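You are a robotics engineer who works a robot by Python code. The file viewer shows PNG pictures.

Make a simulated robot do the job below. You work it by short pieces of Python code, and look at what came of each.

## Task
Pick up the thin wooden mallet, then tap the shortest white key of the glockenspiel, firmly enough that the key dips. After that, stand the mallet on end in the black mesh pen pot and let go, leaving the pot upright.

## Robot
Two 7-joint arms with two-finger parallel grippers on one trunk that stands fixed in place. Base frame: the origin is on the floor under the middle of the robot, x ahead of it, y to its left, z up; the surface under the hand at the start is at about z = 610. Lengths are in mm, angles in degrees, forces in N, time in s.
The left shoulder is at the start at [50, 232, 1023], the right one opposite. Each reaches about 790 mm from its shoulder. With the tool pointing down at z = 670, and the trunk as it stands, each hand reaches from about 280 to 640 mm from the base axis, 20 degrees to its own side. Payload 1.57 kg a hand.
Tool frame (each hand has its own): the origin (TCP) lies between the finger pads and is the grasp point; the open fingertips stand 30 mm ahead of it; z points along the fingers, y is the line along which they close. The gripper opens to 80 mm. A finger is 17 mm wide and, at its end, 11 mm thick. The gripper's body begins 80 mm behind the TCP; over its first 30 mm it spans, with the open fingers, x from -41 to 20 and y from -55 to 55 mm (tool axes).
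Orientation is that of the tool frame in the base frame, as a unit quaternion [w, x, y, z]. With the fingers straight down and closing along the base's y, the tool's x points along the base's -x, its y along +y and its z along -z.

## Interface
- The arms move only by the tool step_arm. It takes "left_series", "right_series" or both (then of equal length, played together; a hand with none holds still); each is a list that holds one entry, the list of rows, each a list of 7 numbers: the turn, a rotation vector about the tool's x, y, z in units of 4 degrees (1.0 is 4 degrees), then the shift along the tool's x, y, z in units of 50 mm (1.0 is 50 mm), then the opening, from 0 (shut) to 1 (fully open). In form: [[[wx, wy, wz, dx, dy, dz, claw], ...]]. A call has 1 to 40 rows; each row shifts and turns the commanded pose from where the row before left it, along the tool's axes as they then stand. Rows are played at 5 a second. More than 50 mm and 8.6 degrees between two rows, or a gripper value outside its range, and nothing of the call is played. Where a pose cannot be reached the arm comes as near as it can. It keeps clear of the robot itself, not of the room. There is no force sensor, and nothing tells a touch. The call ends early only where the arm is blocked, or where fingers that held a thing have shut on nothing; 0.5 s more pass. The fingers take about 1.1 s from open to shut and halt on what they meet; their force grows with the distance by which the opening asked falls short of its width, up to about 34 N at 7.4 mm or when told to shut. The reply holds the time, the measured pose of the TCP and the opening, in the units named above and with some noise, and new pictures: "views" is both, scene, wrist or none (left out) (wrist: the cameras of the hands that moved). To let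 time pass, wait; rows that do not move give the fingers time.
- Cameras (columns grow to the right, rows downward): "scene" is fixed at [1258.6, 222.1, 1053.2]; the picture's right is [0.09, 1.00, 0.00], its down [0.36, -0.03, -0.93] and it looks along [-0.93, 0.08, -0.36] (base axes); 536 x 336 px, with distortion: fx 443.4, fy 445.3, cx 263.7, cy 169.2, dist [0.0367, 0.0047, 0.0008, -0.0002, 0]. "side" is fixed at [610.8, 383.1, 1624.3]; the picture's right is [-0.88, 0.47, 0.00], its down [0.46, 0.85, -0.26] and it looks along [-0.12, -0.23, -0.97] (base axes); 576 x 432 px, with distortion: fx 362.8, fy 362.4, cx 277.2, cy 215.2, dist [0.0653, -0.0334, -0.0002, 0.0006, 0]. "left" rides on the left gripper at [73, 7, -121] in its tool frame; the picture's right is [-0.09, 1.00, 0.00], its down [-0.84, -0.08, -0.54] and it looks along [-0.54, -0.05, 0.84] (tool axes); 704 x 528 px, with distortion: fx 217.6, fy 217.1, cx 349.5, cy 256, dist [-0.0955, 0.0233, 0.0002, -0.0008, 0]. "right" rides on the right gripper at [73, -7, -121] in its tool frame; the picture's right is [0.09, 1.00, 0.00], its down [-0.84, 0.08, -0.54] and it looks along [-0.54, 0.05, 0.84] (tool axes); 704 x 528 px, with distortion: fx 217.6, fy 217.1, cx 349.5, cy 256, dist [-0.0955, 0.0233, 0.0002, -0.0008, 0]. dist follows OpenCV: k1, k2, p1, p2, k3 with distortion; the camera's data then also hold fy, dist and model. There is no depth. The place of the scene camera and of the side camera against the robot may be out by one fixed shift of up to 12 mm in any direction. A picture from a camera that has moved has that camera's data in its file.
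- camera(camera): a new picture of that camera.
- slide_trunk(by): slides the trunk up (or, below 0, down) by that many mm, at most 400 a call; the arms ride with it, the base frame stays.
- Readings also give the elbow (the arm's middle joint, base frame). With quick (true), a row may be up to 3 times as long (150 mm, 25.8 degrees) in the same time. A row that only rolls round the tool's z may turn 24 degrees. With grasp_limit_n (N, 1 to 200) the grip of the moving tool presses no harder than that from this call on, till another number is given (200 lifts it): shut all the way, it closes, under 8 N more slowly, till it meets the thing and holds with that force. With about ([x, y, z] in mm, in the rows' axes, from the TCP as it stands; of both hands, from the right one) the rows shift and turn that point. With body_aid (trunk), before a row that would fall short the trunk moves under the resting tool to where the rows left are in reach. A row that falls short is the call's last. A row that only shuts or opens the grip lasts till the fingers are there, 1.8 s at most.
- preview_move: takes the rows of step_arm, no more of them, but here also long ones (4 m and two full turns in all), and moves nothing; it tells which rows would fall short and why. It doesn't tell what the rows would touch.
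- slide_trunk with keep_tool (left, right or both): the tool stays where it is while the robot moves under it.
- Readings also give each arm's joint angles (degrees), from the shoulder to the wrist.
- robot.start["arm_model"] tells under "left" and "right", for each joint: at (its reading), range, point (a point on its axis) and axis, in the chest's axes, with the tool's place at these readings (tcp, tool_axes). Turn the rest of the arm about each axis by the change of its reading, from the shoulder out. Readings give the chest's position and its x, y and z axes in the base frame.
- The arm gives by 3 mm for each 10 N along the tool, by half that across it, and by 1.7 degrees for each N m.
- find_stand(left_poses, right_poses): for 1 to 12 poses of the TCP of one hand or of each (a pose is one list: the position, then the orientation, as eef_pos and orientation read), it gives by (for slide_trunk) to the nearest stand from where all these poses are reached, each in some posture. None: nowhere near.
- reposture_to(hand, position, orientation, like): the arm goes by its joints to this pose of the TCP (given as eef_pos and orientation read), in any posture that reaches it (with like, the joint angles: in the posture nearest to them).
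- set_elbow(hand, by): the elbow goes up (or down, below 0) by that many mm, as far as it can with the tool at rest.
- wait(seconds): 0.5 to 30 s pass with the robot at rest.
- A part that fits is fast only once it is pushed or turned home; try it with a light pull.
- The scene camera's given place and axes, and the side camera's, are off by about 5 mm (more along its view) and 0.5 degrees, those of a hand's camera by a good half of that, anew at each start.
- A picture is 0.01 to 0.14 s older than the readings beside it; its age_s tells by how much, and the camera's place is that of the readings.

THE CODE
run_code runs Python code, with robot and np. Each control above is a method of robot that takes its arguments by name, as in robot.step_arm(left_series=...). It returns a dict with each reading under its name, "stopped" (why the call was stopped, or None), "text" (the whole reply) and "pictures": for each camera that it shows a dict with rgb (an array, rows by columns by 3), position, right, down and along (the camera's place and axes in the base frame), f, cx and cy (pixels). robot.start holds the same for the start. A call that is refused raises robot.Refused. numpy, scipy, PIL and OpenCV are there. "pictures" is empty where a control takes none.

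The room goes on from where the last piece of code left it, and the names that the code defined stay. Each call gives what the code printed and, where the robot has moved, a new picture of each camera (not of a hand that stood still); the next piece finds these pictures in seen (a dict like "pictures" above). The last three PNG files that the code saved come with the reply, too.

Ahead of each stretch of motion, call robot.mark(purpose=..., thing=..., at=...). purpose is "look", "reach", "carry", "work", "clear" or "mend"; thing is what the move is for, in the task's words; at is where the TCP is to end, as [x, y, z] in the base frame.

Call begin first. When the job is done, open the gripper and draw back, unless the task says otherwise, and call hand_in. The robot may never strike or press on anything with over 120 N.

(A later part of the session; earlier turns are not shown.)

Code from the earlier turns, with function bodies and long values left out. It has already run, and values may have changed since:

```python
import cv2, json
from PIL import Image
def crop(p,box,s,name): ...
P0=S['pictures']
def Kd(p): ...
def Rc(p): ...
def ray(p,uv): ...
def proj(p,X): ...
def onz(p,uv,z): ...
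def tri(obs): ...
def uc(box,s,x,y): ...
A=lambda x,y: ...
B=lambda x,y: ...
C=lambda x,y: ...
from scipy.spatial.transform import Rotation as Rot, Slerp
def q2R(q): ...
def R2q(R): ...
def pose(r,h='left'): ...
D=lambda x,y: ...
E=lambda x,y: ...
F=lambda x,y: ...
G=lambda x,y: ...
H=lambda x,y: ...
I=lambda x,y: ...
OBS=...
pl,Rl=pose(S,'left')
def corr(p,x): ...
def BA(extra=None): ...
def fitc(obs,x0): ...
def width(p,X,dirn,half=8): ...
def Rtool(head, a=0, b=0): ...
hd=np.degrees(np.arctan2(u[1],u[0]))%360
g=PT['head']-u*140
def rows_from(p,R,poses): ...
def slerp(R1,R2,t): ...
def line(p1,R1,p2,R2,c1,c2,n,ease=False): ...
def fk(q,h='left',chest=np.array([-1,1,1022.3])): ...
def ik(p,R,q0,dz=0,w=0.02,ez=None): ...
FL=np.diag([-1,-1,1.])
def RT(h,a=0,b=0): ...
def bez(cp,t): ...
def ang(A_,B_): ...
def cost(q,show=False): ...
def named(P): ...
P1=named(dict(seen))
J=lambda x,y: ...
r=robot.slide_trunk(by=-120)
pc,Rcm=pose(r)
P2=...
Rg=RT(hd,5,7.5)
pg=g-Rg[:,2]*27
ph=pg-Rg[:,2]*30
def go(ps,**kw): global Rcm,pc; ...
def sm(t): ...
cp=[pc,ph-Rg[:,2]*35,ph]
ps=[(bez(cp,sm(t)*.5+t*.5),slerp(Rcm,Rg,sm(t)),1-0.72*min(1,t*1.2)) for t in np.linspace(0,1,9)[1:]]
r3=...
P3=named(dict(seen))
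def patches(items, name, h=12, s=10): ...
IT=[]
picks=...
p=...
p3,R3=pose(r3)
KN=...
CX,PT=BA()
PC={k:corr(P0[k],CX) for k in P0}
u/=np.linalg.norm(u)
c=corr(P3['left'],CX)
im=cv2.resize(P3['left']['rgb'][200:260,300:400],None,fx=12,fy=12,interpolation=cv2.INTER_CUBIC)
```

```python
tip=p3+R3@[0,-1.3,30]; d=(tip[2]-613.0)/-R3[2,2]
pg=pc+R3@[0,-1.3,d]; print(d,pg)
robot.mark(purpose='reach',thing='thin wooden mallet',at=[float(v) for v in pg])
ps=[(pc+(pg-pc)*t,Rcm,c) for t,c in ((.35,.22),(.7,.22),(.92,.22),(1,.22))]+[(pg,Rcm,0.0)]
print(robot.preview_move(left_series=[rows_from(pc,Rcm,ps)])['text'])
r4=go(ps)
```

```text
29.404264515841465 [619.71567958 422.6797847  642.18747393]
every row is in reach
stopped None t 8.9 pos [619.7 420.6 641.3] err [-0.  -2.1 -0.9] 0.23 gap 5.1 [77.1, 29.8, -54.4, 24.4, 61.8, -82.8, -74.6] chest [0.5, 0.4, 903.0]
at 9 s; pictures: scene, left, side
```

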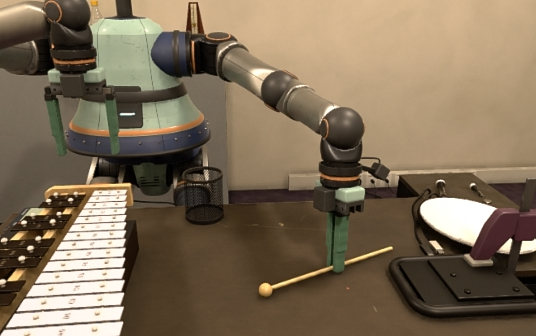

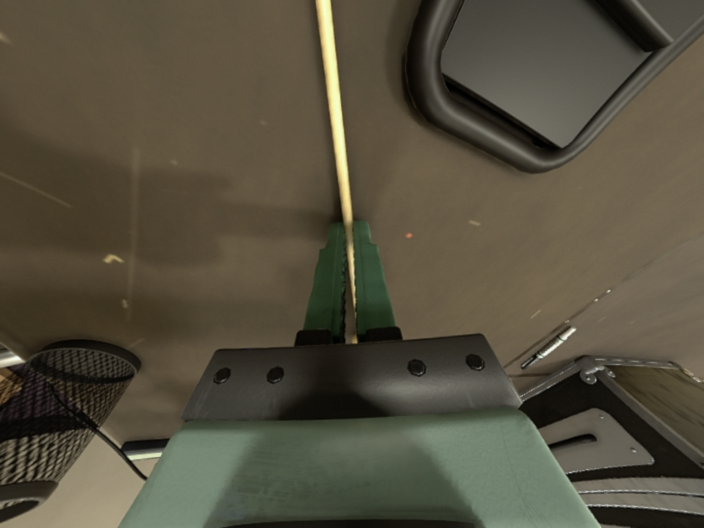

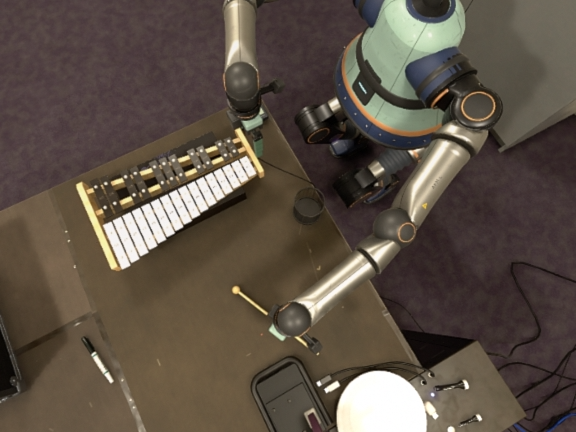

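```python
P4=named(dict(seen)); p4,R4=pose(r4)
print('head in tool at grasp',R4.T@(PT['head']-p4),R4.T@(PT['end']-p4))
robot.mark(purpose='carry',thing='thin wooden mallet',at=[float(v) for v in p4+[0,0,140]])
r5=robot.slide_trunk(by=140); print(r5['text'])
pc,Rcm=pose(r5)
```

```text
head in tool at grasp [-138.03605976    0.97687046   33.22131588] [131.12161226  -0.96698659  14.89485077]
time_s: 11.5
left_eef_pos: [620.1, 421.2, 780.3]
left_orientation: [0.072, 0.537, 0.84, 0.031]
left_finger_gap: 5.1
left_joint angles: [76.7, 30.3, -55.3, 25.5, 62.7, -82.5, -74.0]
left_elbow: [309.1, 365.7, 992.0]
right_eef_pos: [474.1, -2.7, 948.5]
right_orientation: [0.0, 0.001, 1.0, 0.0]
right_finger_gap: 80.0
right_joint angles: [100.0, 6.8, -81.7, 70.7, -83.6, 102.1, -114.6]
right_elbow: [340.1, -245.7, 1095.5]
trunk travel left (down, up): [-211.0, 232.0]
chest position: [0.4, -1.2, 1042.0]
chest axes: [[1.0, 0.0, -0.0001], [0.0, 1.0, -0.0001], [0.0001, 0.0001, 1.0]]
at 11 s; pictures: scene, right, left, side
```

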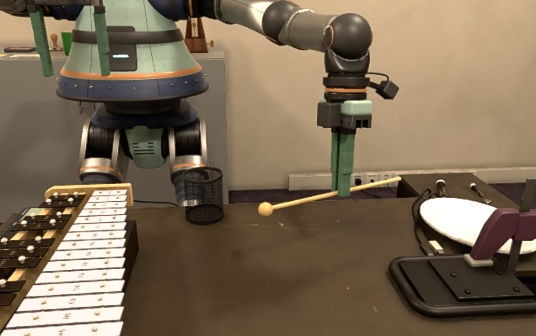

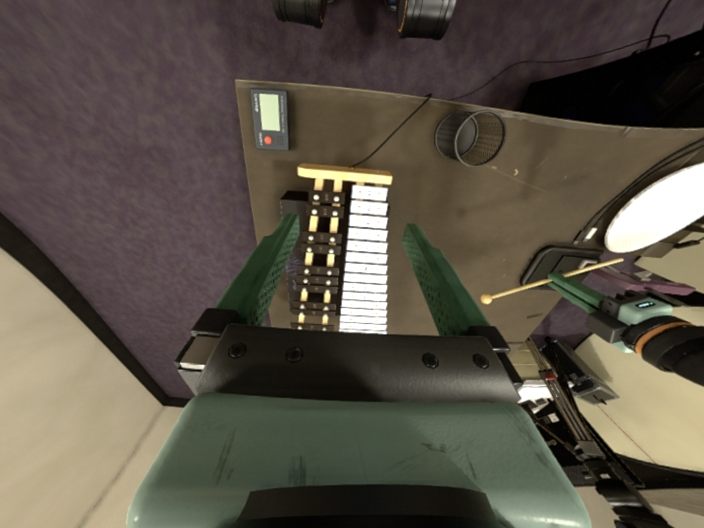

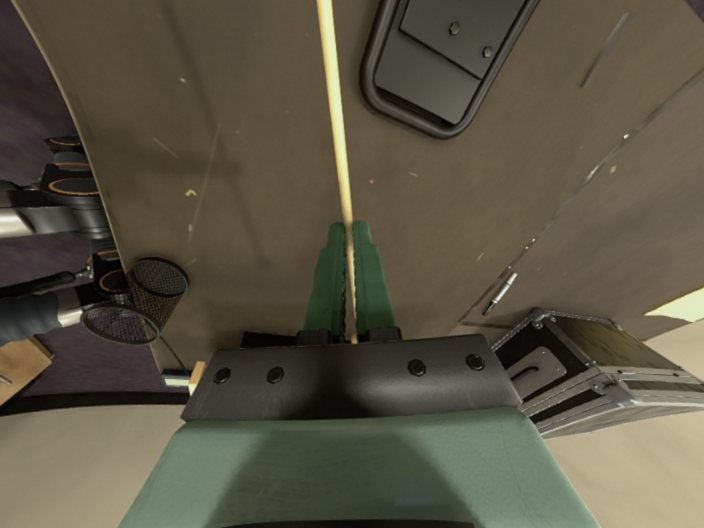

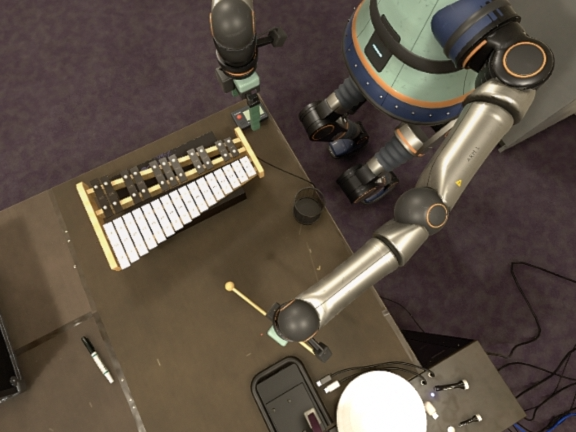

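```python
P5=named(dict(seen)); p5,R5=pose(r5)
HT=R4.T@(PT['head']-p4); ET=R4.T@(PT['end']-p4)
IT=[]
for k in ('scene','side','right'):
    IT.append((P5[k],proj(corr(P5[k],CX),p5+R5@HT)[0],k))
for k in ('scene','right'):
    IT.append((P5[k],proj(corr(P5[k],CX),p5+R5@ET)[0],k))
for k in ('scene','side','right','left'):
    IT.append((P0[k],proj(corr(P0[k],CX),PT['head'])[0],k+'0'))
patches(IT,'a.png')
key=np.mean([PT[k] for k in('k1','k2','k3','k4')],0); print(key)
Rk=RT(272,-4,0); print('stick dir',Rk@(HT-ET)/np.linalg.norm(HT-ET))
hk=key+[0,0,10.5+22]; pk=hk-Rk@HT; print(pk)
h5=p5+R5@HT
cp=[h5,(h5+hk)/2+[0,0,20],hk+[5,15,25],hk]
def headpath(cp,Ra,Rb,n,f=lambda t:sm(t)*.6+t*.4,fr=None,c=0.):
    out=[]
    for t in np.linspace(0,1,n+1)[1:]:
        R=slerp(Ra,Rb,(fr or f)(t)); out.append((bez(cp,f(t))-R@HT,R,c))
    return out
ps=headpath(cp,Rcm,Rk,11)
rw=rows_from(pc,Rcm,ps); print(np.linalg.norm(np.array(rw)[:,3:6],axis=1).round(2))
print(robot.preview_move(left_series=[rw])['text'])
for h,b in ((270,0),(250,0),(235,0),(220,0),(200,0)):
    Rp=RT(h,4-65,0); pp=np.array([404,193,623.])-Rp@HT
    print(h,robot.preview_move(left_series=[rows_from(pc,Rcm,ps+line(pk,Rk,pp+[0,0,115],Rp,0,0,14)+line(pp+[0,0,115],Rp,pp,Rp,0,0,4))])['text'][:300])
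```

```text
[502.6517054   31.56943948 714.26771445]
stick dir [ 0.04176853 -0.98964053 -0.13735723]
[496.95065209 166.8352849  789.53701365]
[0.44 0.64 0.77 0.83 0.82 0.73 0.59 0.43 0.28 0.16 0.09]
every row is in reach
270 left hand would fall short: row 18, 19, 20, 21, 22, 23, 24, 25, 26, 27, 28, 29 (row 18: the arm would meet the other arm; short by 3.0 mm and 1.0 degrees; another posture of the arm reaches the last pose; with body_aid the robot looks for a place from which the rows are in reach)
250 every row is in reach
235 every row is in reach
220 every row is in reach
200 every row is in reach
at 11 s; pictures: scene, side, a.png
```

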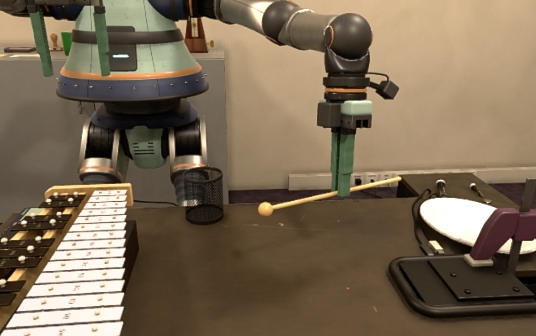

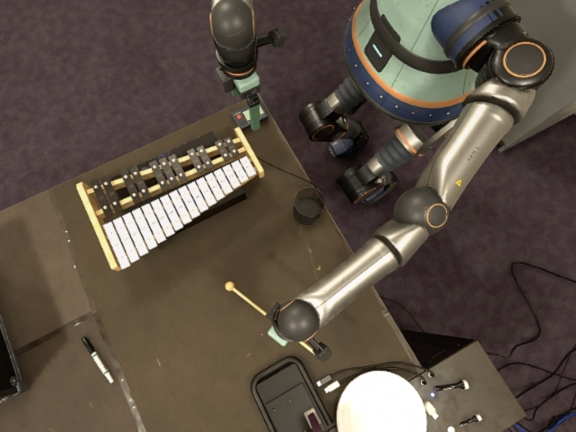

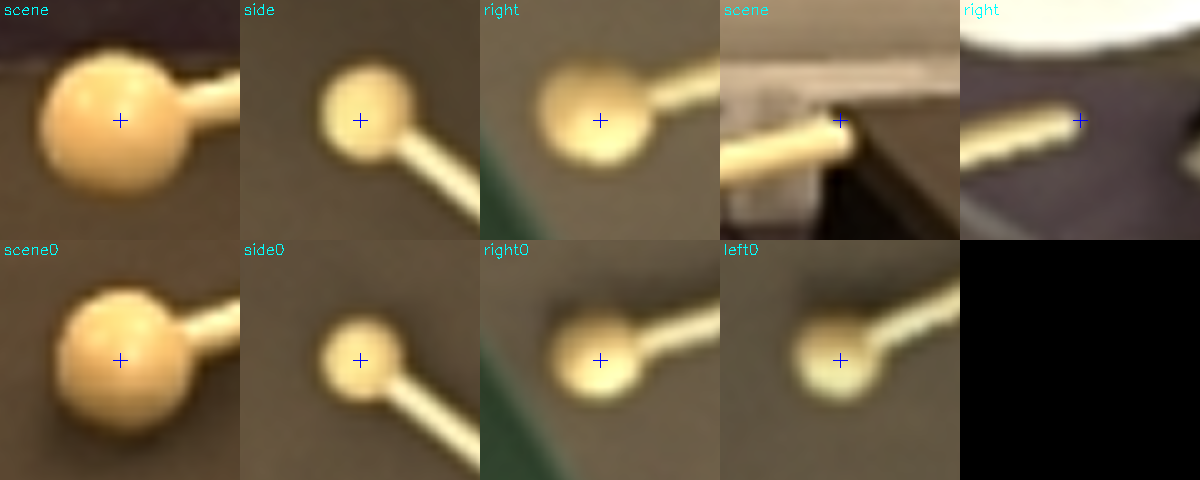

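```python
off=[(-.6,.2),(.7,-.7),(-.4,-.6)]
X,e=tri([(corr(IT[i][0],CX),IT[i][1]+off[i]) for i in range(3)]); print(X,e,R5.T@(X-p5))
HT=R5.T@(X-p5)
hk=key+[0,0,11+22]; pk=hk-Rk@HT; h5=p5+R5@HT
cp=[h5,(h5+hk)/2+[0,0,8],hk+[12,25,14],hk]
ps=headpath(cp,Rcm,Rk,10)
robot.mark(purpose='carry',thing='thin wooden mallet, to the shortest white key',at=[float(v) for v in pk])
r6=go(ps)
P6=named({k:robot.camera(camera=k)['pictures'][k] for k in ('scene','side','right','left')}); p6,R6=pose(r6)
IT=[(P6[k],proj(corr(P6[k],CX),p6+R6@HT)[0],k) for k in ('scene','side','right')]
IT+=[(P6['right'],proj(corr(P6['right'],CX),PT[k])[0],k) for k in ('b2','b4')]
patches(IT,'a.png')
```

```text
[681.6 294.8 758.9] [0.2, 0.6, 0.5] [-138.10546918   -0.83271787   33.81354706]
stopped None t 14.0 pos [499.8 167.6 791.7] err [1.  0.7 1.1] 0.27 gap 5.1 [69.2, 27.9, -66.3, 83.4, 67.1, -103.7, -38.9] chest [0.9, -0.3, 1042.1]
at 14 s; pictures: scene, left, side, a.png
```

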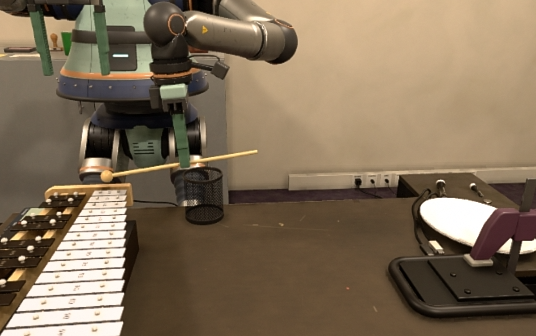

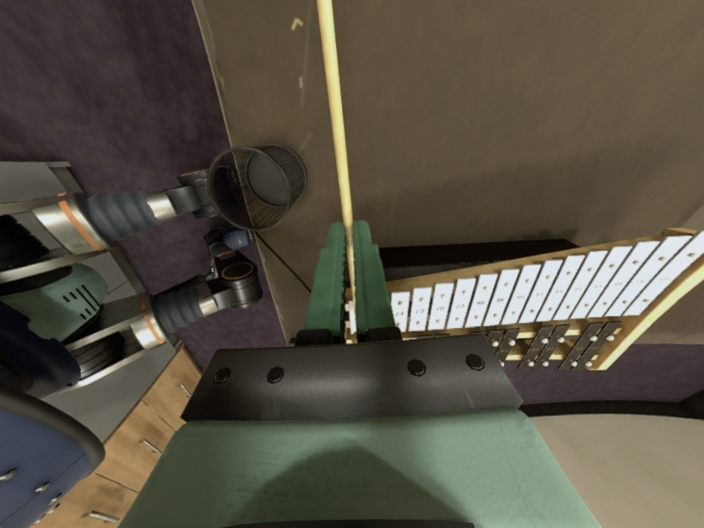

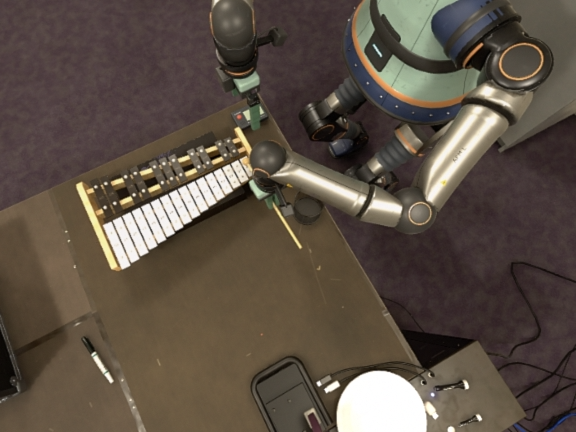

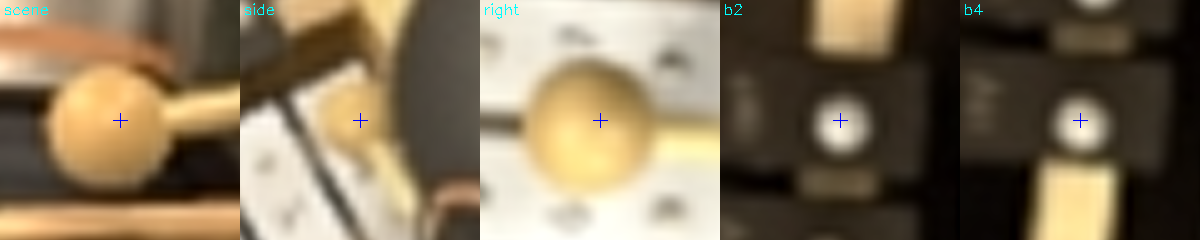

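```python
off=[(-1.2,.7),(-.2,-.2),(-1.2,.2)]
X,e=tri([(corr(IT[i][0],CX),IT[i][1]+off[i]) for i in range(3)]); print(X,e,R6.T@(X-p6))
HT=R6.T@(X-p6); X6=X
dv=key+[0,0,11-7]-X; print(dv)
ptop=pc.copy(); pb=pc+dv
robot.mark(purpose='work',thing='shortest white key of the glockenspiel',at=[float(v) for v in pb])
r7=go([(pb,Rcm,0.)],views='both')
r8=go([(pb+[0,0,32],Rcm,0.)])
P7=named(r7['pictures']); print(P7.keys())
def side_by(ps,box,s,name,vert=False):
    ims=[cv2.resize(p['rgb'][box[1]:box[3],box[0]:box[2]],None,fx=s,fy=s,interpolation=cv2.INTER_CUBIC) for p in ps]
    Image.fromarray((np.vstack if vert else np.hstack)(ims)).save(name)
P8=named({k:robot.camera(camera=k)['pictures'][k] for k in ('scene','side','right')})
side_by([P6['scene'],P7['scene'],P8['scene']],(82,162,138,218),9,'a.png')
```

```text
[504.   30.6 747.2] [0.3, 0.5, 0.3] [-139.86439081   -0.41875273   34.70831065]
[ -1.3482946    0.96943948 -28.93228555]
stopped None t 14.7 pos [499.6 168.5 762.4] err [2.2 0.6 0.7] 0.24 gap 5.1 [66.2, 28.4, -67.3, 82.8, 65.2, -100.3, -39.7] chest [0.8, -0.3, 1042.1]
stopped None t 15.2 pos [498.9 170.4 795.1] err [1.5 2.5 1.4] 0.45 gap 5.1 [69.1, 28.6, -65.6, 84.2, 67.2, -104.4, -39.0] chest [0.9, -0.3, 1042.0]
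dict_keys(['scene', 'left'])
at 15 s; pictures: scene, left, side, a.png
```

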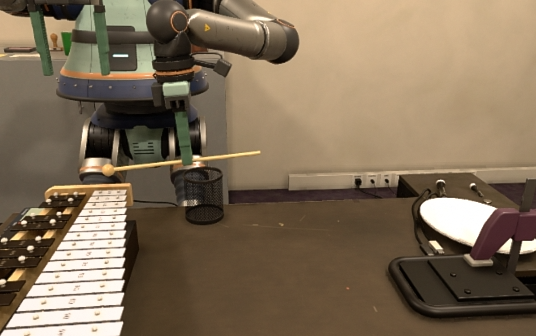

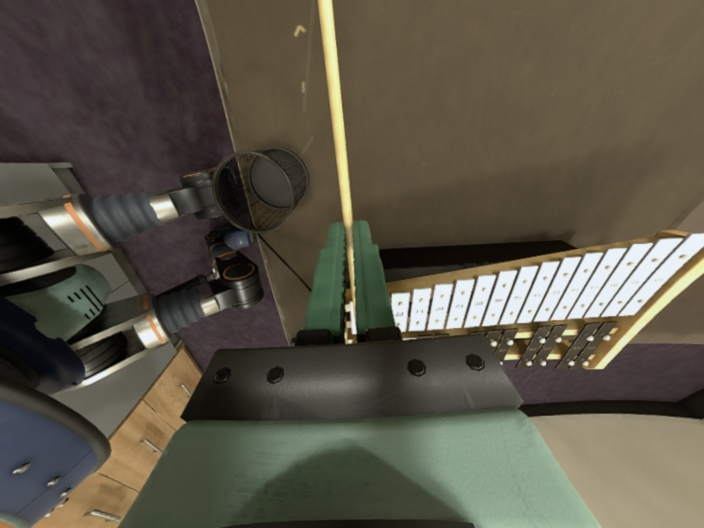

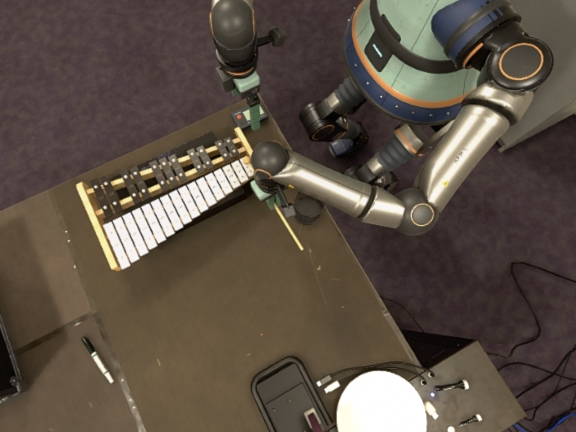

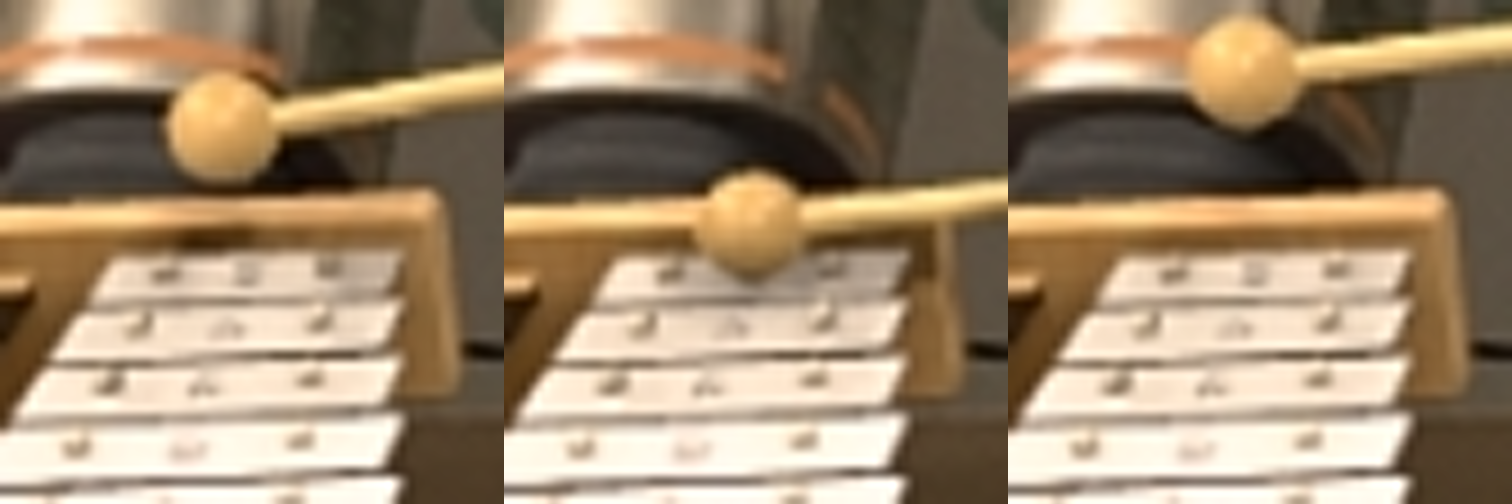

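```python
for nm,P in (('start',P0),('before',P6),('bottom',P7),('after',P8)):
    g_=P['scene']['rgb'].astype(float)
    print(nm,P['scene'].get('age_s'))
    print(' L',g_[186:200,95:98,2].mean(1).round())
    print(' R',g_[186:200,121:124,2].mean(1).round())
side_by([P6['scene'],P7['scene'],P8['scene']],(86,182,134,202),24,'a.png',True)
p8,R8=pose(r8)
IT=[(P8[k],proj(corr(P8[k],CX),p8+R8@HT+[0,0,7])[0],k) for k in ('scene','side','right')]
IT+=[(P8['scene'],proj(corr(P8['scene'],CX),p8+R8@ET-[0,0,6])[0],'end')]
IT+=[(P8['right'],proj(corr(P8['right'],CX),PT[k])[0],k) for k in ('b2',)]
patches(IT,'b.png')
side_by([P6['left'],P7['left'],seen['left']],(320,200,380,350),7,'c.png')
```

```text
start 0.03
 L [160.  89.  53.  62. 132. 221. 230. 231. 232. 167. 184. 216. 178. 194.]
 R [104.  60.  64. 114. 218. 225. 227. 232. 183. 186. 233. 235. 234. 233.]
before 0.015
 L [143.  79.  46.  54. 107. 181. 190. 187. 193. 142. 149. 187. 150. 164.]
 R [ 83.  54.  58.  83. 139. 148. 148. 154. 131. 141. 190. 198. 196. 200.]
bottom 0.032
 L [147.  79.  45.  53. 113. 197. 206. 204. 205. 151. 152. 189. 151. 162.]
 R [ 80.  47.  25.  56. 128. 140. 141. 150. 134. 141. 186. 194. 193. 197.]
after 0.016
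 L [144.  81.  48.  57. 112. 186. 193. 192. 197. 143. 149. 187. 152. 165.]
 R [ 90.  50.  54.  91. 171. 181. 181. 190. 156. 149. 197. 202. 198. 205.]
at 15 s; pictures: a.png, b.png, c.png
```

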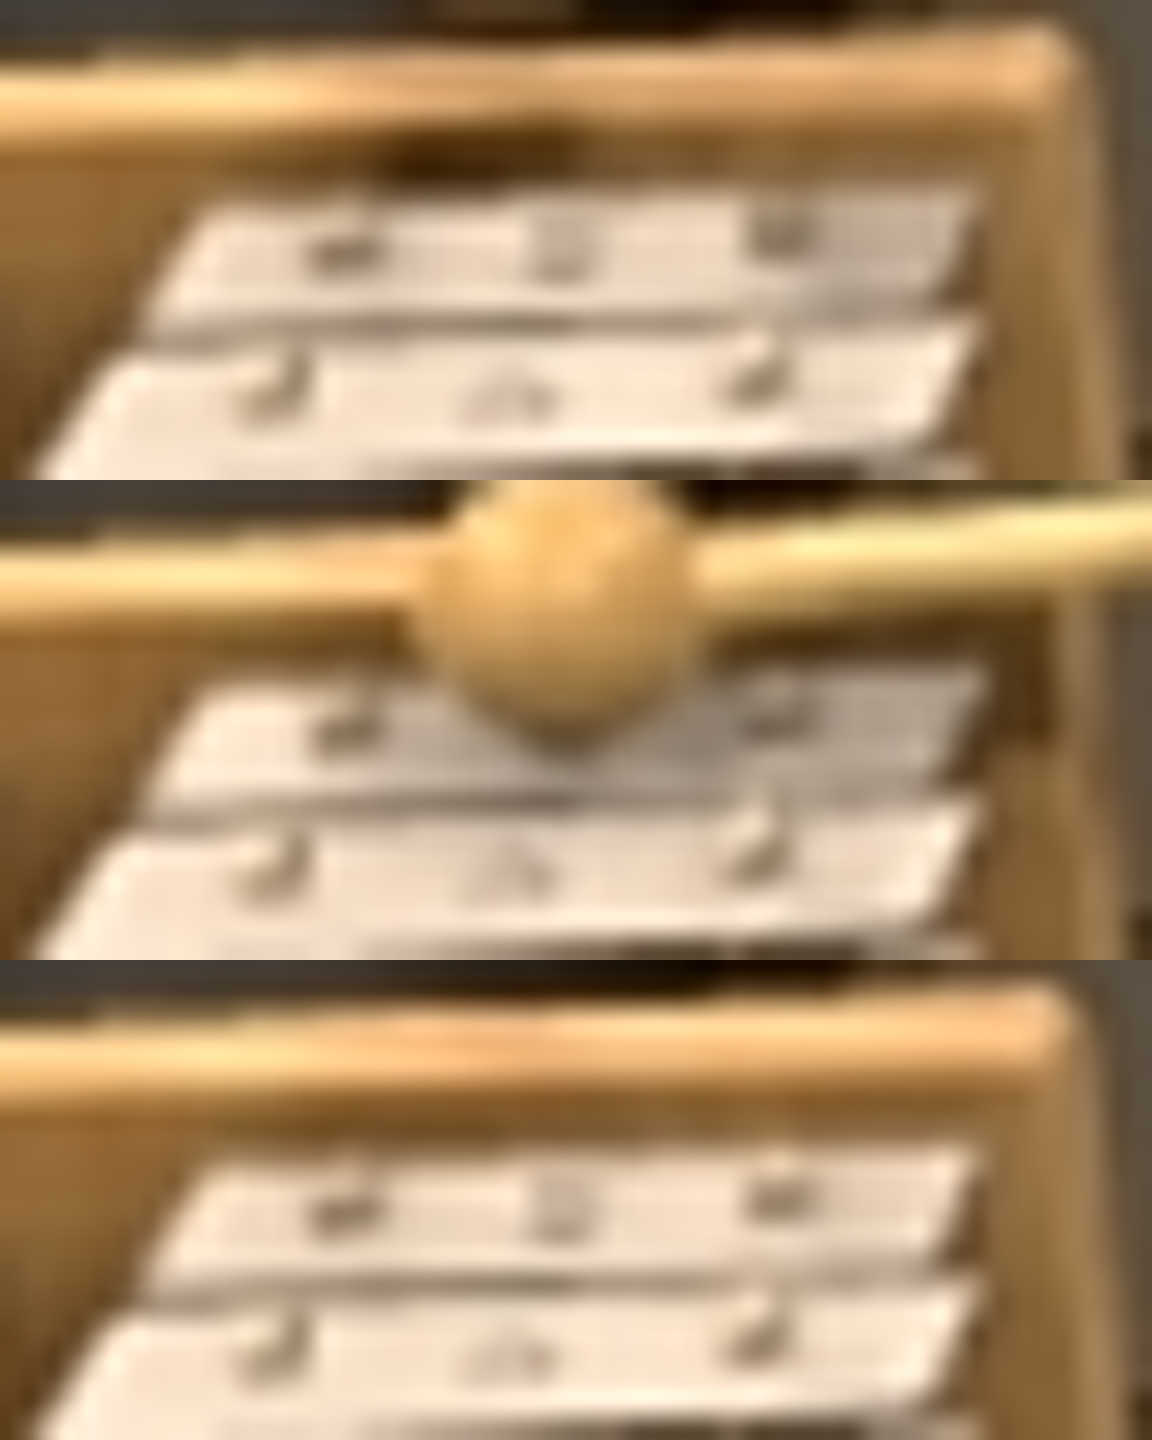

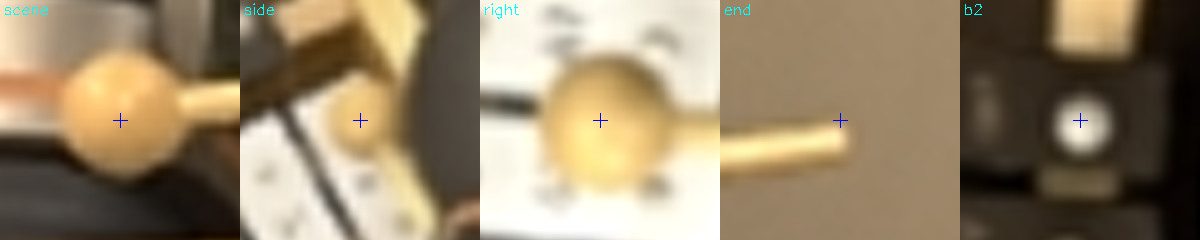

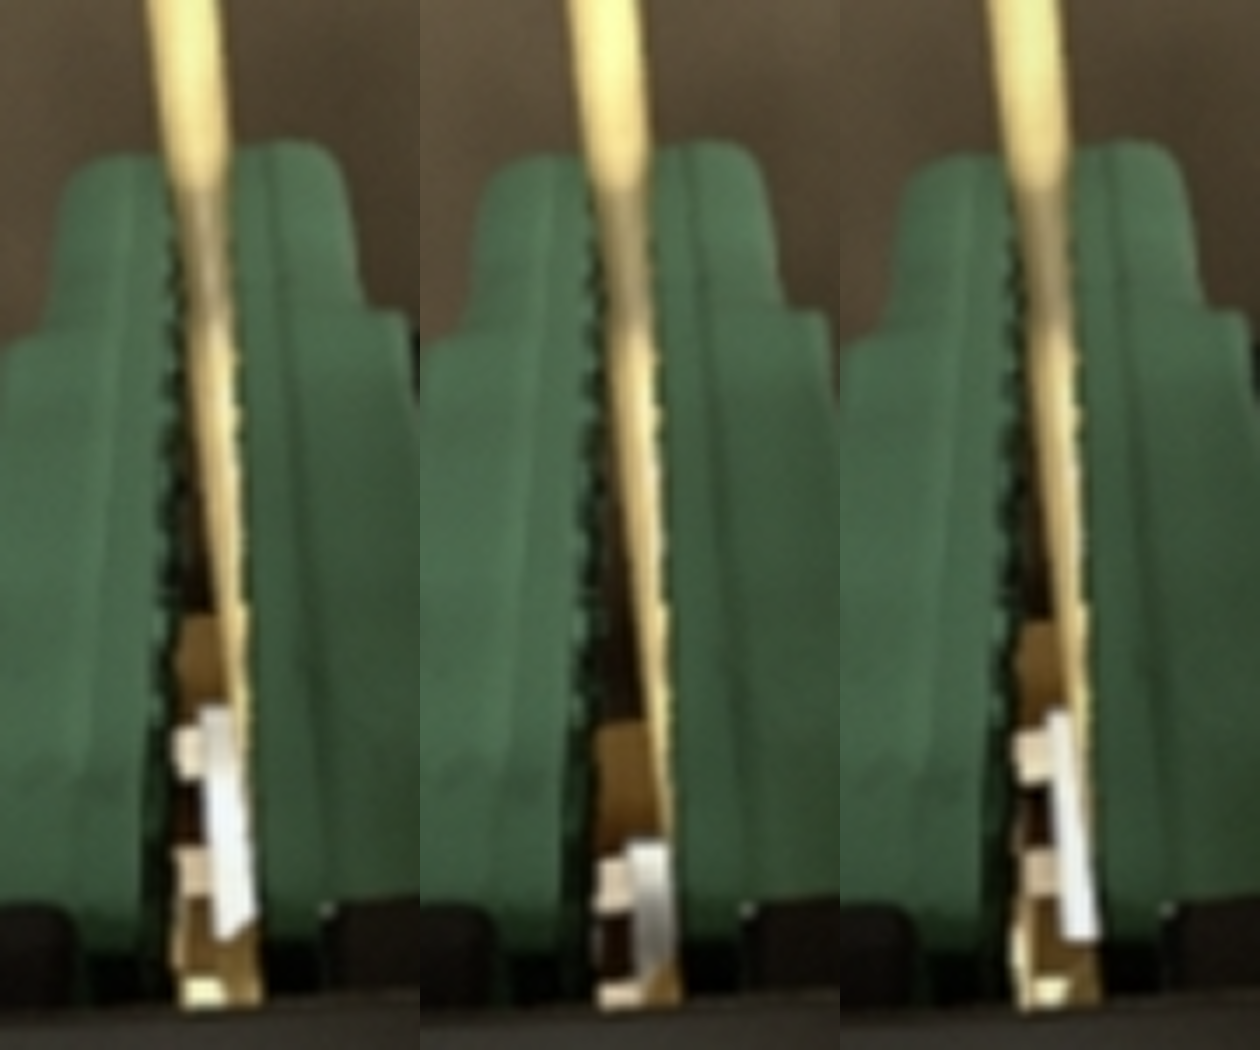

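```python
off=[(.3,-.6),(.6,-.3),(.5,0.)]
X,e=tri([(corr(IT[i][0],CX),IT[i][1]+off[i]) for i in range(3)]); print(X,e,R8.T@(X-p8))
rr=robot.camera(camera='left'); print(rr['text'][:200]); 
HT=R8.T@(X-p8); X8=X
def RS(h,i,ro): return Rot.from_euler('ZYX',[h,i,ro],degrees=True).as_matrix()@np.diag([1,-1,-1.])@FL
def spheres(gap):
    s=[(0,sg*(gap/2+7),z,12) for sg in(-1,1) for z in range(-75,26,20)]
    s+=[(0,y,z,22) for y in(-27,0,27) for z in(-95,-115)]+[(-26,0,z,20) for z in(-95,-110)]
    s+=[(0,0,z,38) for z in(-140,-165)]+[(0,0,-210,44),(78,0,-130,30)]
    return np.array(s,float)
SL=spheres(6);SR=spheres(80); prr,Rrr=pose(r8,'right'); CR=prr+SR[:,:3]@Rrr.T
SM=np.array([(x,0,27,4) for x in range(-130,140,15)],float); SLM=np.vstack([SL,SM])
def clr(p,R):
    CL=p+SLM[:,:3]@R.T
    return (np.linalg.norm(CL[:,None]-CR[None],axis=2)-SLM[:,3][:,None]-SR[:,3][None]).min()
q8=np.array(r8['left_joint angles'])
out=[]
for h in (210,225,240,255,270):
  for i in (40,50,60):
    for ro in (45,60,75,90):
        R=RS(h,i,ro); p=key+[0,0,11+15]-R@HT; c=clr(p,R)
        if c<25: continue
        q,e,pts=ik(p,R,q8,20)
        print(h,i,ro,'clr',round(c),'phi',round(np.degrees(np.arccos(-R[2,2]))),'turn',round(ang(R,Rcm)),q.round(),round(e,1),'z',R[:,2].round(2),'wrist',pts[5].round())
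```

```text
[502.6  34.  758.2] [0.3, 0.6, 0.5] [-138.78507346   -1.34907641   26.77953282]
taken
210 40 45 clr 35 phi 57 turn 94 [ 69.  42. -79. 105.  33. -47. -89.] 0.0 z [ 0.75 -0.39 -0.54] wrist [418. 175. 958.]
210 40 60 clr 65 phi 67 turn 105 [ 66.  48. -82. 102.  34. -21. -92.] 0.0 z [ 0.71 -0.59 -0.38] wrist [426. 223. 921.]
210 40 75 clr 95 phi 79 turn 116 [ 66.  49. -88.  92.  21.   6. -80.] 0.0 z [ 0.63 -0.75 -0.2 ] wrist [446. 262. 877.]
210 40 90 clr 120 phi 90 turn 128 [ 60.  44. -84.  77.  17.  32. -79.] 0.0 z [ 0.5  -0.87 -0.  ] wrist [475. 289. 831.]
210 50 60 clr 46 phi 71 turn 111 [ 62.  49. -78. 109.  16. -27. -86.] 0.0 z [ 0.76 -0.56 -0.32] wrist [398. 207. 923.]
210 50 75 clr 77 phi 80 turn 122 [ 59.  50. -79.  99.  17.  -0. -89.] 0.0 z [ 0.65 -0.74 -0.17] wrist [424. 250. 887.]
210 50 90 clr 96 phi 90 turn 134 [ 59.  47. -81.  84.  15.  27. -88.] 0.0 z [ 0.5  -0.87 -0.  ] wrist [461. 281. 847.]
210 60 60 clr 35 phi 76 turn 117 [ 60.  49. -79. 115.   0. -33. -81.] 0.0 z [ 0.81 -0.53 -0.25] wrist [371. 191. 920.]
210 60 75 clr 62 phi 83 turn 129 [ 52.  50. -70. 105.   8.  -6. -94.] 0.0 z [ 0.68 -0.72 -0.13] wrist [402. 237. 892.]
210 60 90 clr 72 phi 90 turn 140 [ 57.  49. -78.  91.  12.  22. -96.] 0.0 z [ 0.5  -0.87 -0.  ] wrist [443. 271. 861.]
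225 40 45 clr 27 phi 57 turn 83 [ 69.  41. -82. 112.  21. -64. -69.] 0.0 z [ 0.82 -0.18 -0.54] wrist [384. 148. 958.]
225 40 60 clr 57 phi 67 turn 94 [ 58.  48. -76. 113.  10. -42. -69.] 0.0 z [ 0.84 -0.39 -0.38] wrist [379. 197. 921.]
225 40 75 clr 88 phi 79 turn 106 [ 41.  49. -60. 107.   5. -18. -76.] 0.0 z [ 0.8  -0.57 -0.2 ] wrist [388. 240. 877.]
225 40 90 clr 114 phi 90 turn 119 [ 36.  48. -57.  95.  20.   9. -94.] 0.0 z [ 0.71 -0.71 -0.  ] wrist [410. 274. 831.]
225 50 60 clr 39 phi 71 turn 100 [ 62.  47. -82. 118.  -0. -50. -67.] 0.0 z [ 0.88 -0.34 -0.32] wrist [356. 174. 923.]
225 50 75 clr 70 phi 80 turn 112 [ 43.  50. -64. 112.  -8. -24. -72.] 0.0 z [ 0.82 -0.54 -0.17] wrist [370. 222. 887.]
225 50 90 clr 90 phi 90 turn 124 [  95.   43. -138.  101.  -76.  -46.   27.] 0.1 z [ 0.71 -0.71 -0.  ] wrist [397. 261. 847.]
225 60 60 clr 30 phi 76 turn 107 [ 67.  44. -90. 121.  -9. -59. -66.] 0.0 z [ 0.92 -0.31 -0.25] wrist [334. 152. 920.]
225 60 75 clr 55 phi 83 turn 118 [ 50.  51. -74. 116. -20. -31. -67.] 0.0 z [ 0.84 -0.52 -0.13] wrist [352. 204. 892.]
225 60 90 clr 66 phi 90 turn 130 [  82.   51. -116.  106.  -76.  -33.    5.] 0.1 z [ 0.71 -0.71 -0.  ] wrist [383. 247. 861.]
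240 40 60 clr 51 phi 67 turn 85 [ 62.  45. -84. 120.  -0. -66. -52.] 0.0 z [ 0.91 -0.15 -0.38] wrist [340. 159. 921.]
240 40 75 clr 82 phi 79 turn 97 [ 49.  51. -77. 118. -20. -44. -45.] 0.0 z [ 0.92 -0.34 -0.2 ] wrist [338. 203. 877.]
240 40 90 clr 108 phi 90 turn 110 [ 54.  55. -89. 109. -60. -35.  -5.] 0.1 z [ 0.87 -0.5  -0.  ] wrist [350. 241. 831.]
240 50 60 clr 34 phi 71 turn 91 [ 69.  41. -92. 122.  -4. -75. -54.] 0.0 z [ 0.94 -0.1  -0.32] wrist [324. 132. 923.]
240 50 75 clr 65 phi 80 turn 103 [ 57.  50. -86. 121. -22. -53. -49.] 0.0 z [ 0.94 -0.31 -0.17] wrist [326. 181. 887.]
240 50 90 clr 84 phi 90 turn 115 [ 51.  54. -83. 113. -52. -34. -25.] 0.1 z [ 0.87 -0.5  -0.  ] wrist [342. 226. 848.]
240 60 60 clr 29 phi 76 turn 97 [  75.   35. -101.  122.   -7.  -85.  -55.] 0.0 z [ 0.97 -0.06 -0.25] wrist [309. 104. 920.]
240 60 75 clr 49 phi 83 turn 108 [ 64.  46. -94. 123. -24. -62. -55.] 0.0 z [ 0.95 -0.29 -0.13] wrist [312. 159. 892.]
240 60 90 clr 60 phi 90 turn 120 [ 54.  53. -86. 117. -46. -38. -41.] 0.0 z [ 0.87 -0.5   0.  ] wrist [332. 209. 861.]
255 40 60 clr 46 phi 67 turn 76 [ 69.  37. -94. 122.  -1. -90. -39.] 0.0 z [ 0.92  0.09 -0.38] wrist [313. 113. 921.]
255 40 75 clr 78 phi 79 turn 89 [ 60.  45. -94. 123. -22. -75. -35.] 0.0 z [ 0.98 -0.09 -0.2 ] wrist [299. 154. 877.]
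255 40 90 clr 102 phi 90 turn 102 [ 57.  51. -98. 118. -46. -62. -19.] 0.0 z [ 0.97 -0.26 -0.  ] wrist [301. 195. 831.]
255 50 60 clr 32 phi 71 turn 82 [  76.   30. -101.  121.    1.  -99.  -41.] 0.0 z [ 0.94  0.15 -0.32] wrist [305.  82. 923.]
255 50 75 clr 62 phi 80 turn 94 [  67.   40. -101.  124.  -20.  -83.  -42.] 0.0 z [ 0.98 -0.06 -0.17] wrist [293. 130. 887.]
255 50 90 clr 78 phi 90 turn 107 [  60.   49. -100.  121.  -42.  -65.  -33.] 0.0 z [ 0.97 -0.26  0.  ] wrist [297. 178. 847.]
255 60 60 clr 29 phi 76 turn 88 [  83.   22. -109.  119.    4. -106.  -42.] 0.0 z [ 0.95  0.19 -0.25] wrist [296.  51. 920.]
255 60 75 clr 44 phi 83 turn 100 [  75.   33. -109.  124.  -18.  -92.  -46.] 0.0 z [ 0.99 -0.03 -0.13] wrist [286. 105. 892.]
255 60 90 clr 54 phi 90 turn 112 [  66.   45. -104.  123.  -38.  -70.  -44.] 0.0 z [ 0.97 -0.26 -0.  ] wrist [292. 159. 861.]
270 40 60 clr 44 phi 67 turn 70 [  75.   26. -100.  120.    7. -111.  -26.] 0.0 z [ 0.87  0.32 -0.38] wrist [298.  61. 921.]
270 40 75 clr 76 phi 79 turn 83 [  70.   32. -107.  123.  -15. -103.  -25.] 0.0 z [ 0.97  0.17 -0.2 ] wrist [274.  98. 877.]
270 40 90 clr 96 phi 90 turn 96 [  65.   39. -112.  122.  -37.  -93.  -21.] 0.0 z [ 1. -0. -0.] wrist [266. 137. 831.]
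270 50 60 clr 33 phi 71 turn 75 [  87.   16. -112.  115.   20. -115.  -21.] 0.0 z [ 0.87  0.38 -0.32] wrist [298.  29. 923.]
270 50 75 clr 61 phi 80 turn 87 [  77.   25. -112.  122.   -8. -110.  -30.] 0.0 z [ 0.97  0.2  -0.17] wrist [274.  73. 887.]
270 50 90 clr 72 phi 90 turn 100 [  71.   34. -115.  123.  -31.  -98.  -30.] 0.0 z [ 1.  0. -0.] wrist [266. 120. 847.]
270 60 60 clr 27 phi 76 turn 81 [  97.    4. -121.  110.   33. -115.  -18.] 0.0 z [ 0.87  0.43 -0.25] wrist [298.  -3. 920.]
270 60 75 clr 40 phi 83 turn 92 [  84.   17. -116.  119.   -1. -114.  -33.] 0.0 z [ 0.97  0.22 -0.13] wrist [274.  47. 892.]
270 60 90 clr 49 phi 90 turn 104 [  78.   28. -120.  123.  -24. -102.  -37.] 0.0 z [ 1. -0. -0.] wrist [266. 100. 861.]
at 15 s; pictures: none, as the robot has not moved
```

```python
Rk2=RS(245,50,72)
h0=pc+Rcm@HT; hk=key+[0,0,11+20]
ps=headpath([h0,h0,hk],Rcm,Rk2,14,f=lambda t:sm(t)*.35+t*.65)
print([round(clr(p,R)) for p,R,c in ps])
rw=np.array(rows_from(pc,Rcm,ps)); print((np.linalg.norm(rw[:,:3],axis=1)*4).round(1))
pv=robot.preview_move(left_series=[rows_from(pc,Rcm,ps+[(ps[-1][0]-[0,0,26],Rk2,0.)])]); print(pv['text'])
if 'every row' in pv['text'] and min(clr(p,R) for p,R,c in ps)>18:
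    robot.mark(purpose='mend',thing='shortest white key of the glockenspiel',at=[float(v) for v in ps[-1][0]])
    r9=go(ps)
    P9=named({k:robot.camera(camera=k)['pictures'][k] for k in ('scene','side','right','left')})
    # settled tool pose from the hand camera's place
    Rcam=R6.T@Rc(P6['left']).T
    Rcam=Rl.T@Rc(P0['left']).T; tcam=Rl.T@(P0['left']['position']-pl)
    def toolpose(P):
        R=Rc(P['left']).T@Rcam.T; return P['left']['position']-R@tcam,R
    p9,R9=toolpose(P9); print(p9.round(1),(p9-pc).round(1))
    IT=[(P9[k],proj(corr(P9[k],CX),p9+R9@HT)[0],k) for k in ('scene','side','right')]
    IT+=[(P9['right'],proj(corr(P9['right'],CX),PT[k])[0],k) for k in ('b2','b4')]
    patches(IT,'a.png')
```

```text
[47, 40, 36, 35, 39, 42, 43, 41, 39, 39, 42, 46, 51, 56]
[5.  5.9 6.6 7.2 7.7 8.  8.1 8.1 8.  7.7 7.2 6.6 5.9 5. ]
every row is in reach
stopped None t 18.5 pos [513.9 117.5 857.5] err [-0.7  1.1 -0.2] 0.24 gap 5.1 [65.7, 46.0, -94.5, 123.8, -17.3, -68.4, -47.1] chest [-0.4, 0.0, 1042.0]
[517.5 113.6 860.1] [ 2.9 -2.7  2.3]
at 18 s; pictures: scene, left, side, a.png
```

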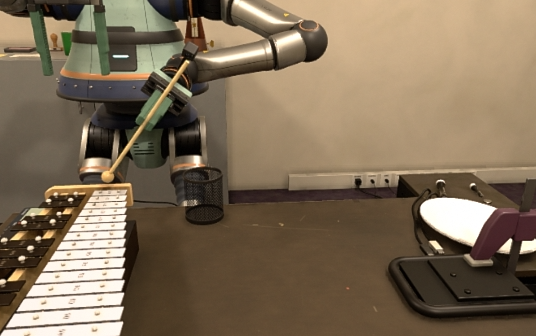

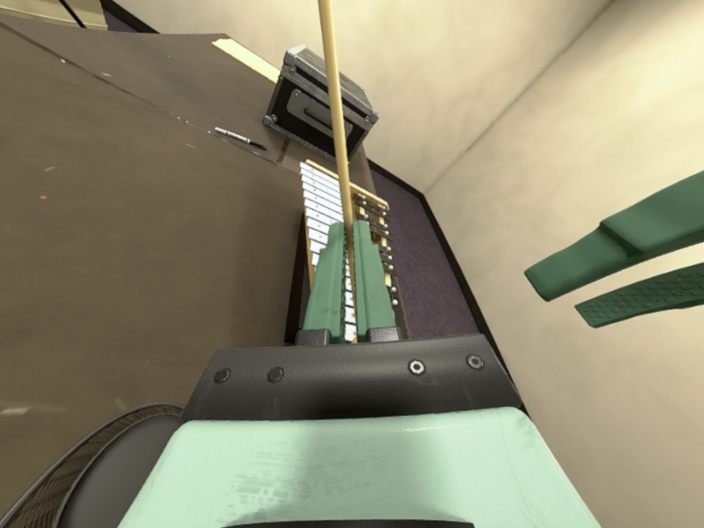

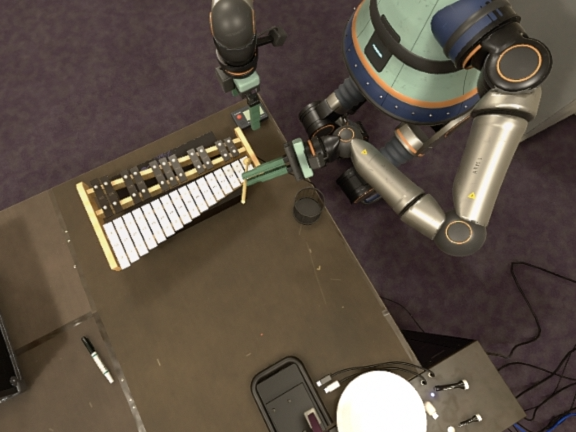

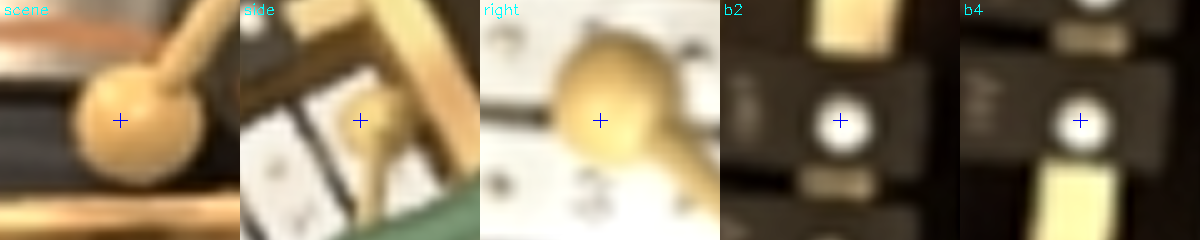

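```python
off=[(1.9,.3),(1.2,.2),(1.5,-2.5)]
X9,e=tri([(corr(IT[i][0],CX),IT[i][1]+off[i]) for i in range(3)]); p9r,R9r=pose(r9); print(X9,e,R9r.T@(X9-p9r),HT)
# head height at contact in the first stroke
uv=uc((82,162),9,749-504,226); o,v=ray(PC['scene'],uv); print('contact head',o+v*(503.5-o[0])/v[0])
for nm,P,r_ in (('1',P1,None),('3',P3,r3),('5',P5,r5),('6',P6,r6),('7',P7,r7),('9',P9,r9),('9b',seen,r9)):
    if r_ is None: continue
    p_,R_=pose(r_); print(nm,(R_.T@(P['left']['position']-p_)).round(1),(P['left']['position']-p_-R_@[73,7,-121]).round(1),np.degrees(Rot.from_matrix(R_.T@Rc(P['left']).T@Rcam.T).as_rotvec()).round(2))
print(tcam,(P0['left']['position']-pl-Rl@[73,7,-121]).round(1))
```

```text
[502.2  31.  745.5] [0.5, 0.8, 0.4] [-139.31523744    0.70511201   27.45737488] [-138.78507346   -1.34907641   26.77953282]
contact head [503.5         32.06277958 725.86451241]
3 [  72.2    5.8 -121.3] [-0.8 -1.2  0.2] [ 0.09 -0.11  0.  ]
5 [  71.     7.3 -123.3] [ 0.7 -1.7  2.5] [ 0.05  0.01 -0.01]
6 [  70.8    7.  -121.6] [ 0.1 -2.2  0.4] [ 0.05 -0.04 -0.14]
7 [  72.2    6.  -122.1] [-1.  -0.9  1. ] [-0.07 -0.09 -0.03]
9 [  73.     8.4 -119. ] [ 1.9 -1.4  0.4] [ 0.01 -0.02 -0.03]
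9b [  73.     8.4 -119. ] [ 1.9 -1.4  0.4] [ 0.01 -0.02 -0.03]
[  72.24731051    3.84474731 -122.64474731] [ 0.8 -3.2  1.6]
at 18 s; pictures: none, as the robot has not moved
```

```python
HT=R9r.T@(X9-p9r)
dv=np.array([key[0]-X9[0],key[1]-X9[1],725.5-6-X9[2]]); print(dv)
pb=pc+dv
robot.mark(purpose='work',thing='shortest white key of the glockenspiel',at=[float(v) for v in pb])
r10=go([(pb,Rcm,0.)],views='both')
rb=robot.camera(camera='right')
r11=go([(pb+[0,0,28],Rcm,0.)])
P10=named({**r10['pictures'],**rb['pictures']})
P11=named({k:robot.camera(camera=k)['pictures'][k] for k in ('scene','side','right','left')})
side_by([P9['scene'],P10['scene'],P11['scene']],(86,182,134,202),24,'a.png',True)
side_by([P9['right'],P10['right'],P11['right']],(340,168,400,228),8,'b.png')
for nm,P in (('before',P9),('bottom',P10),('after',P11)):
    g_=P['scene']['rgb'].astype(float)
    print(nm,P['scene'].get('age_s'))
    print(' L',g_[186:200,95:98,2].mean(1).round())
    print(' R',g_[186:200,121:124,2].mean(1).round())
```

```text
[  0.4517054    0.56943948 -26.        ]
stopped None t 19.2 pos [516.1 118.8 836.2] err [1.1 1.9 4.5] 0.4 gap 5.1 [62.5, 45.5, -95.4, 120.9, -22.1, -67.0, -44.3] chest [-0.8, 0.2, 1042.2]
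stopped None t 19.8 pos [512.5 119.  861.3] err [-2.5  2.1  1.6] 0.24 gap 5.1 [66.2, 46.5, -94.8, 124.5, -16.9, -68.6, -47.2] chest [0.2, 0.8, 1043.3]
before 0.035
 L [150.  81.  47.  56. 109. 180. 188. 187. 193. 141. 146. 184. 149. 167.]
 R [ 92.  52.  57.  88. 158. 170. 171. 178. 148. 172. 228. 229. 228. 230.]
bottom 0.035
 L [158. 106.  56.  63.  73. 171. 226. 227. 227. 224. 192. 208. 169. 183.]
 R [ 84.  39.  41.  45. 107. 164. 164. 170. 173. 157. 180. 193. 193. 200.]
after 0.036
 L [152.  83.  48.  56. 110. 183. 192. 191. 197. 143. 148. 186. 148. 167.]
 R [ 92.  53.  57.  93. 171. 183. 186. 207. 171. 180. 229. 230. 231. 232.]
at 20 s; pictures: scene, left, side, a.png, b.png
```

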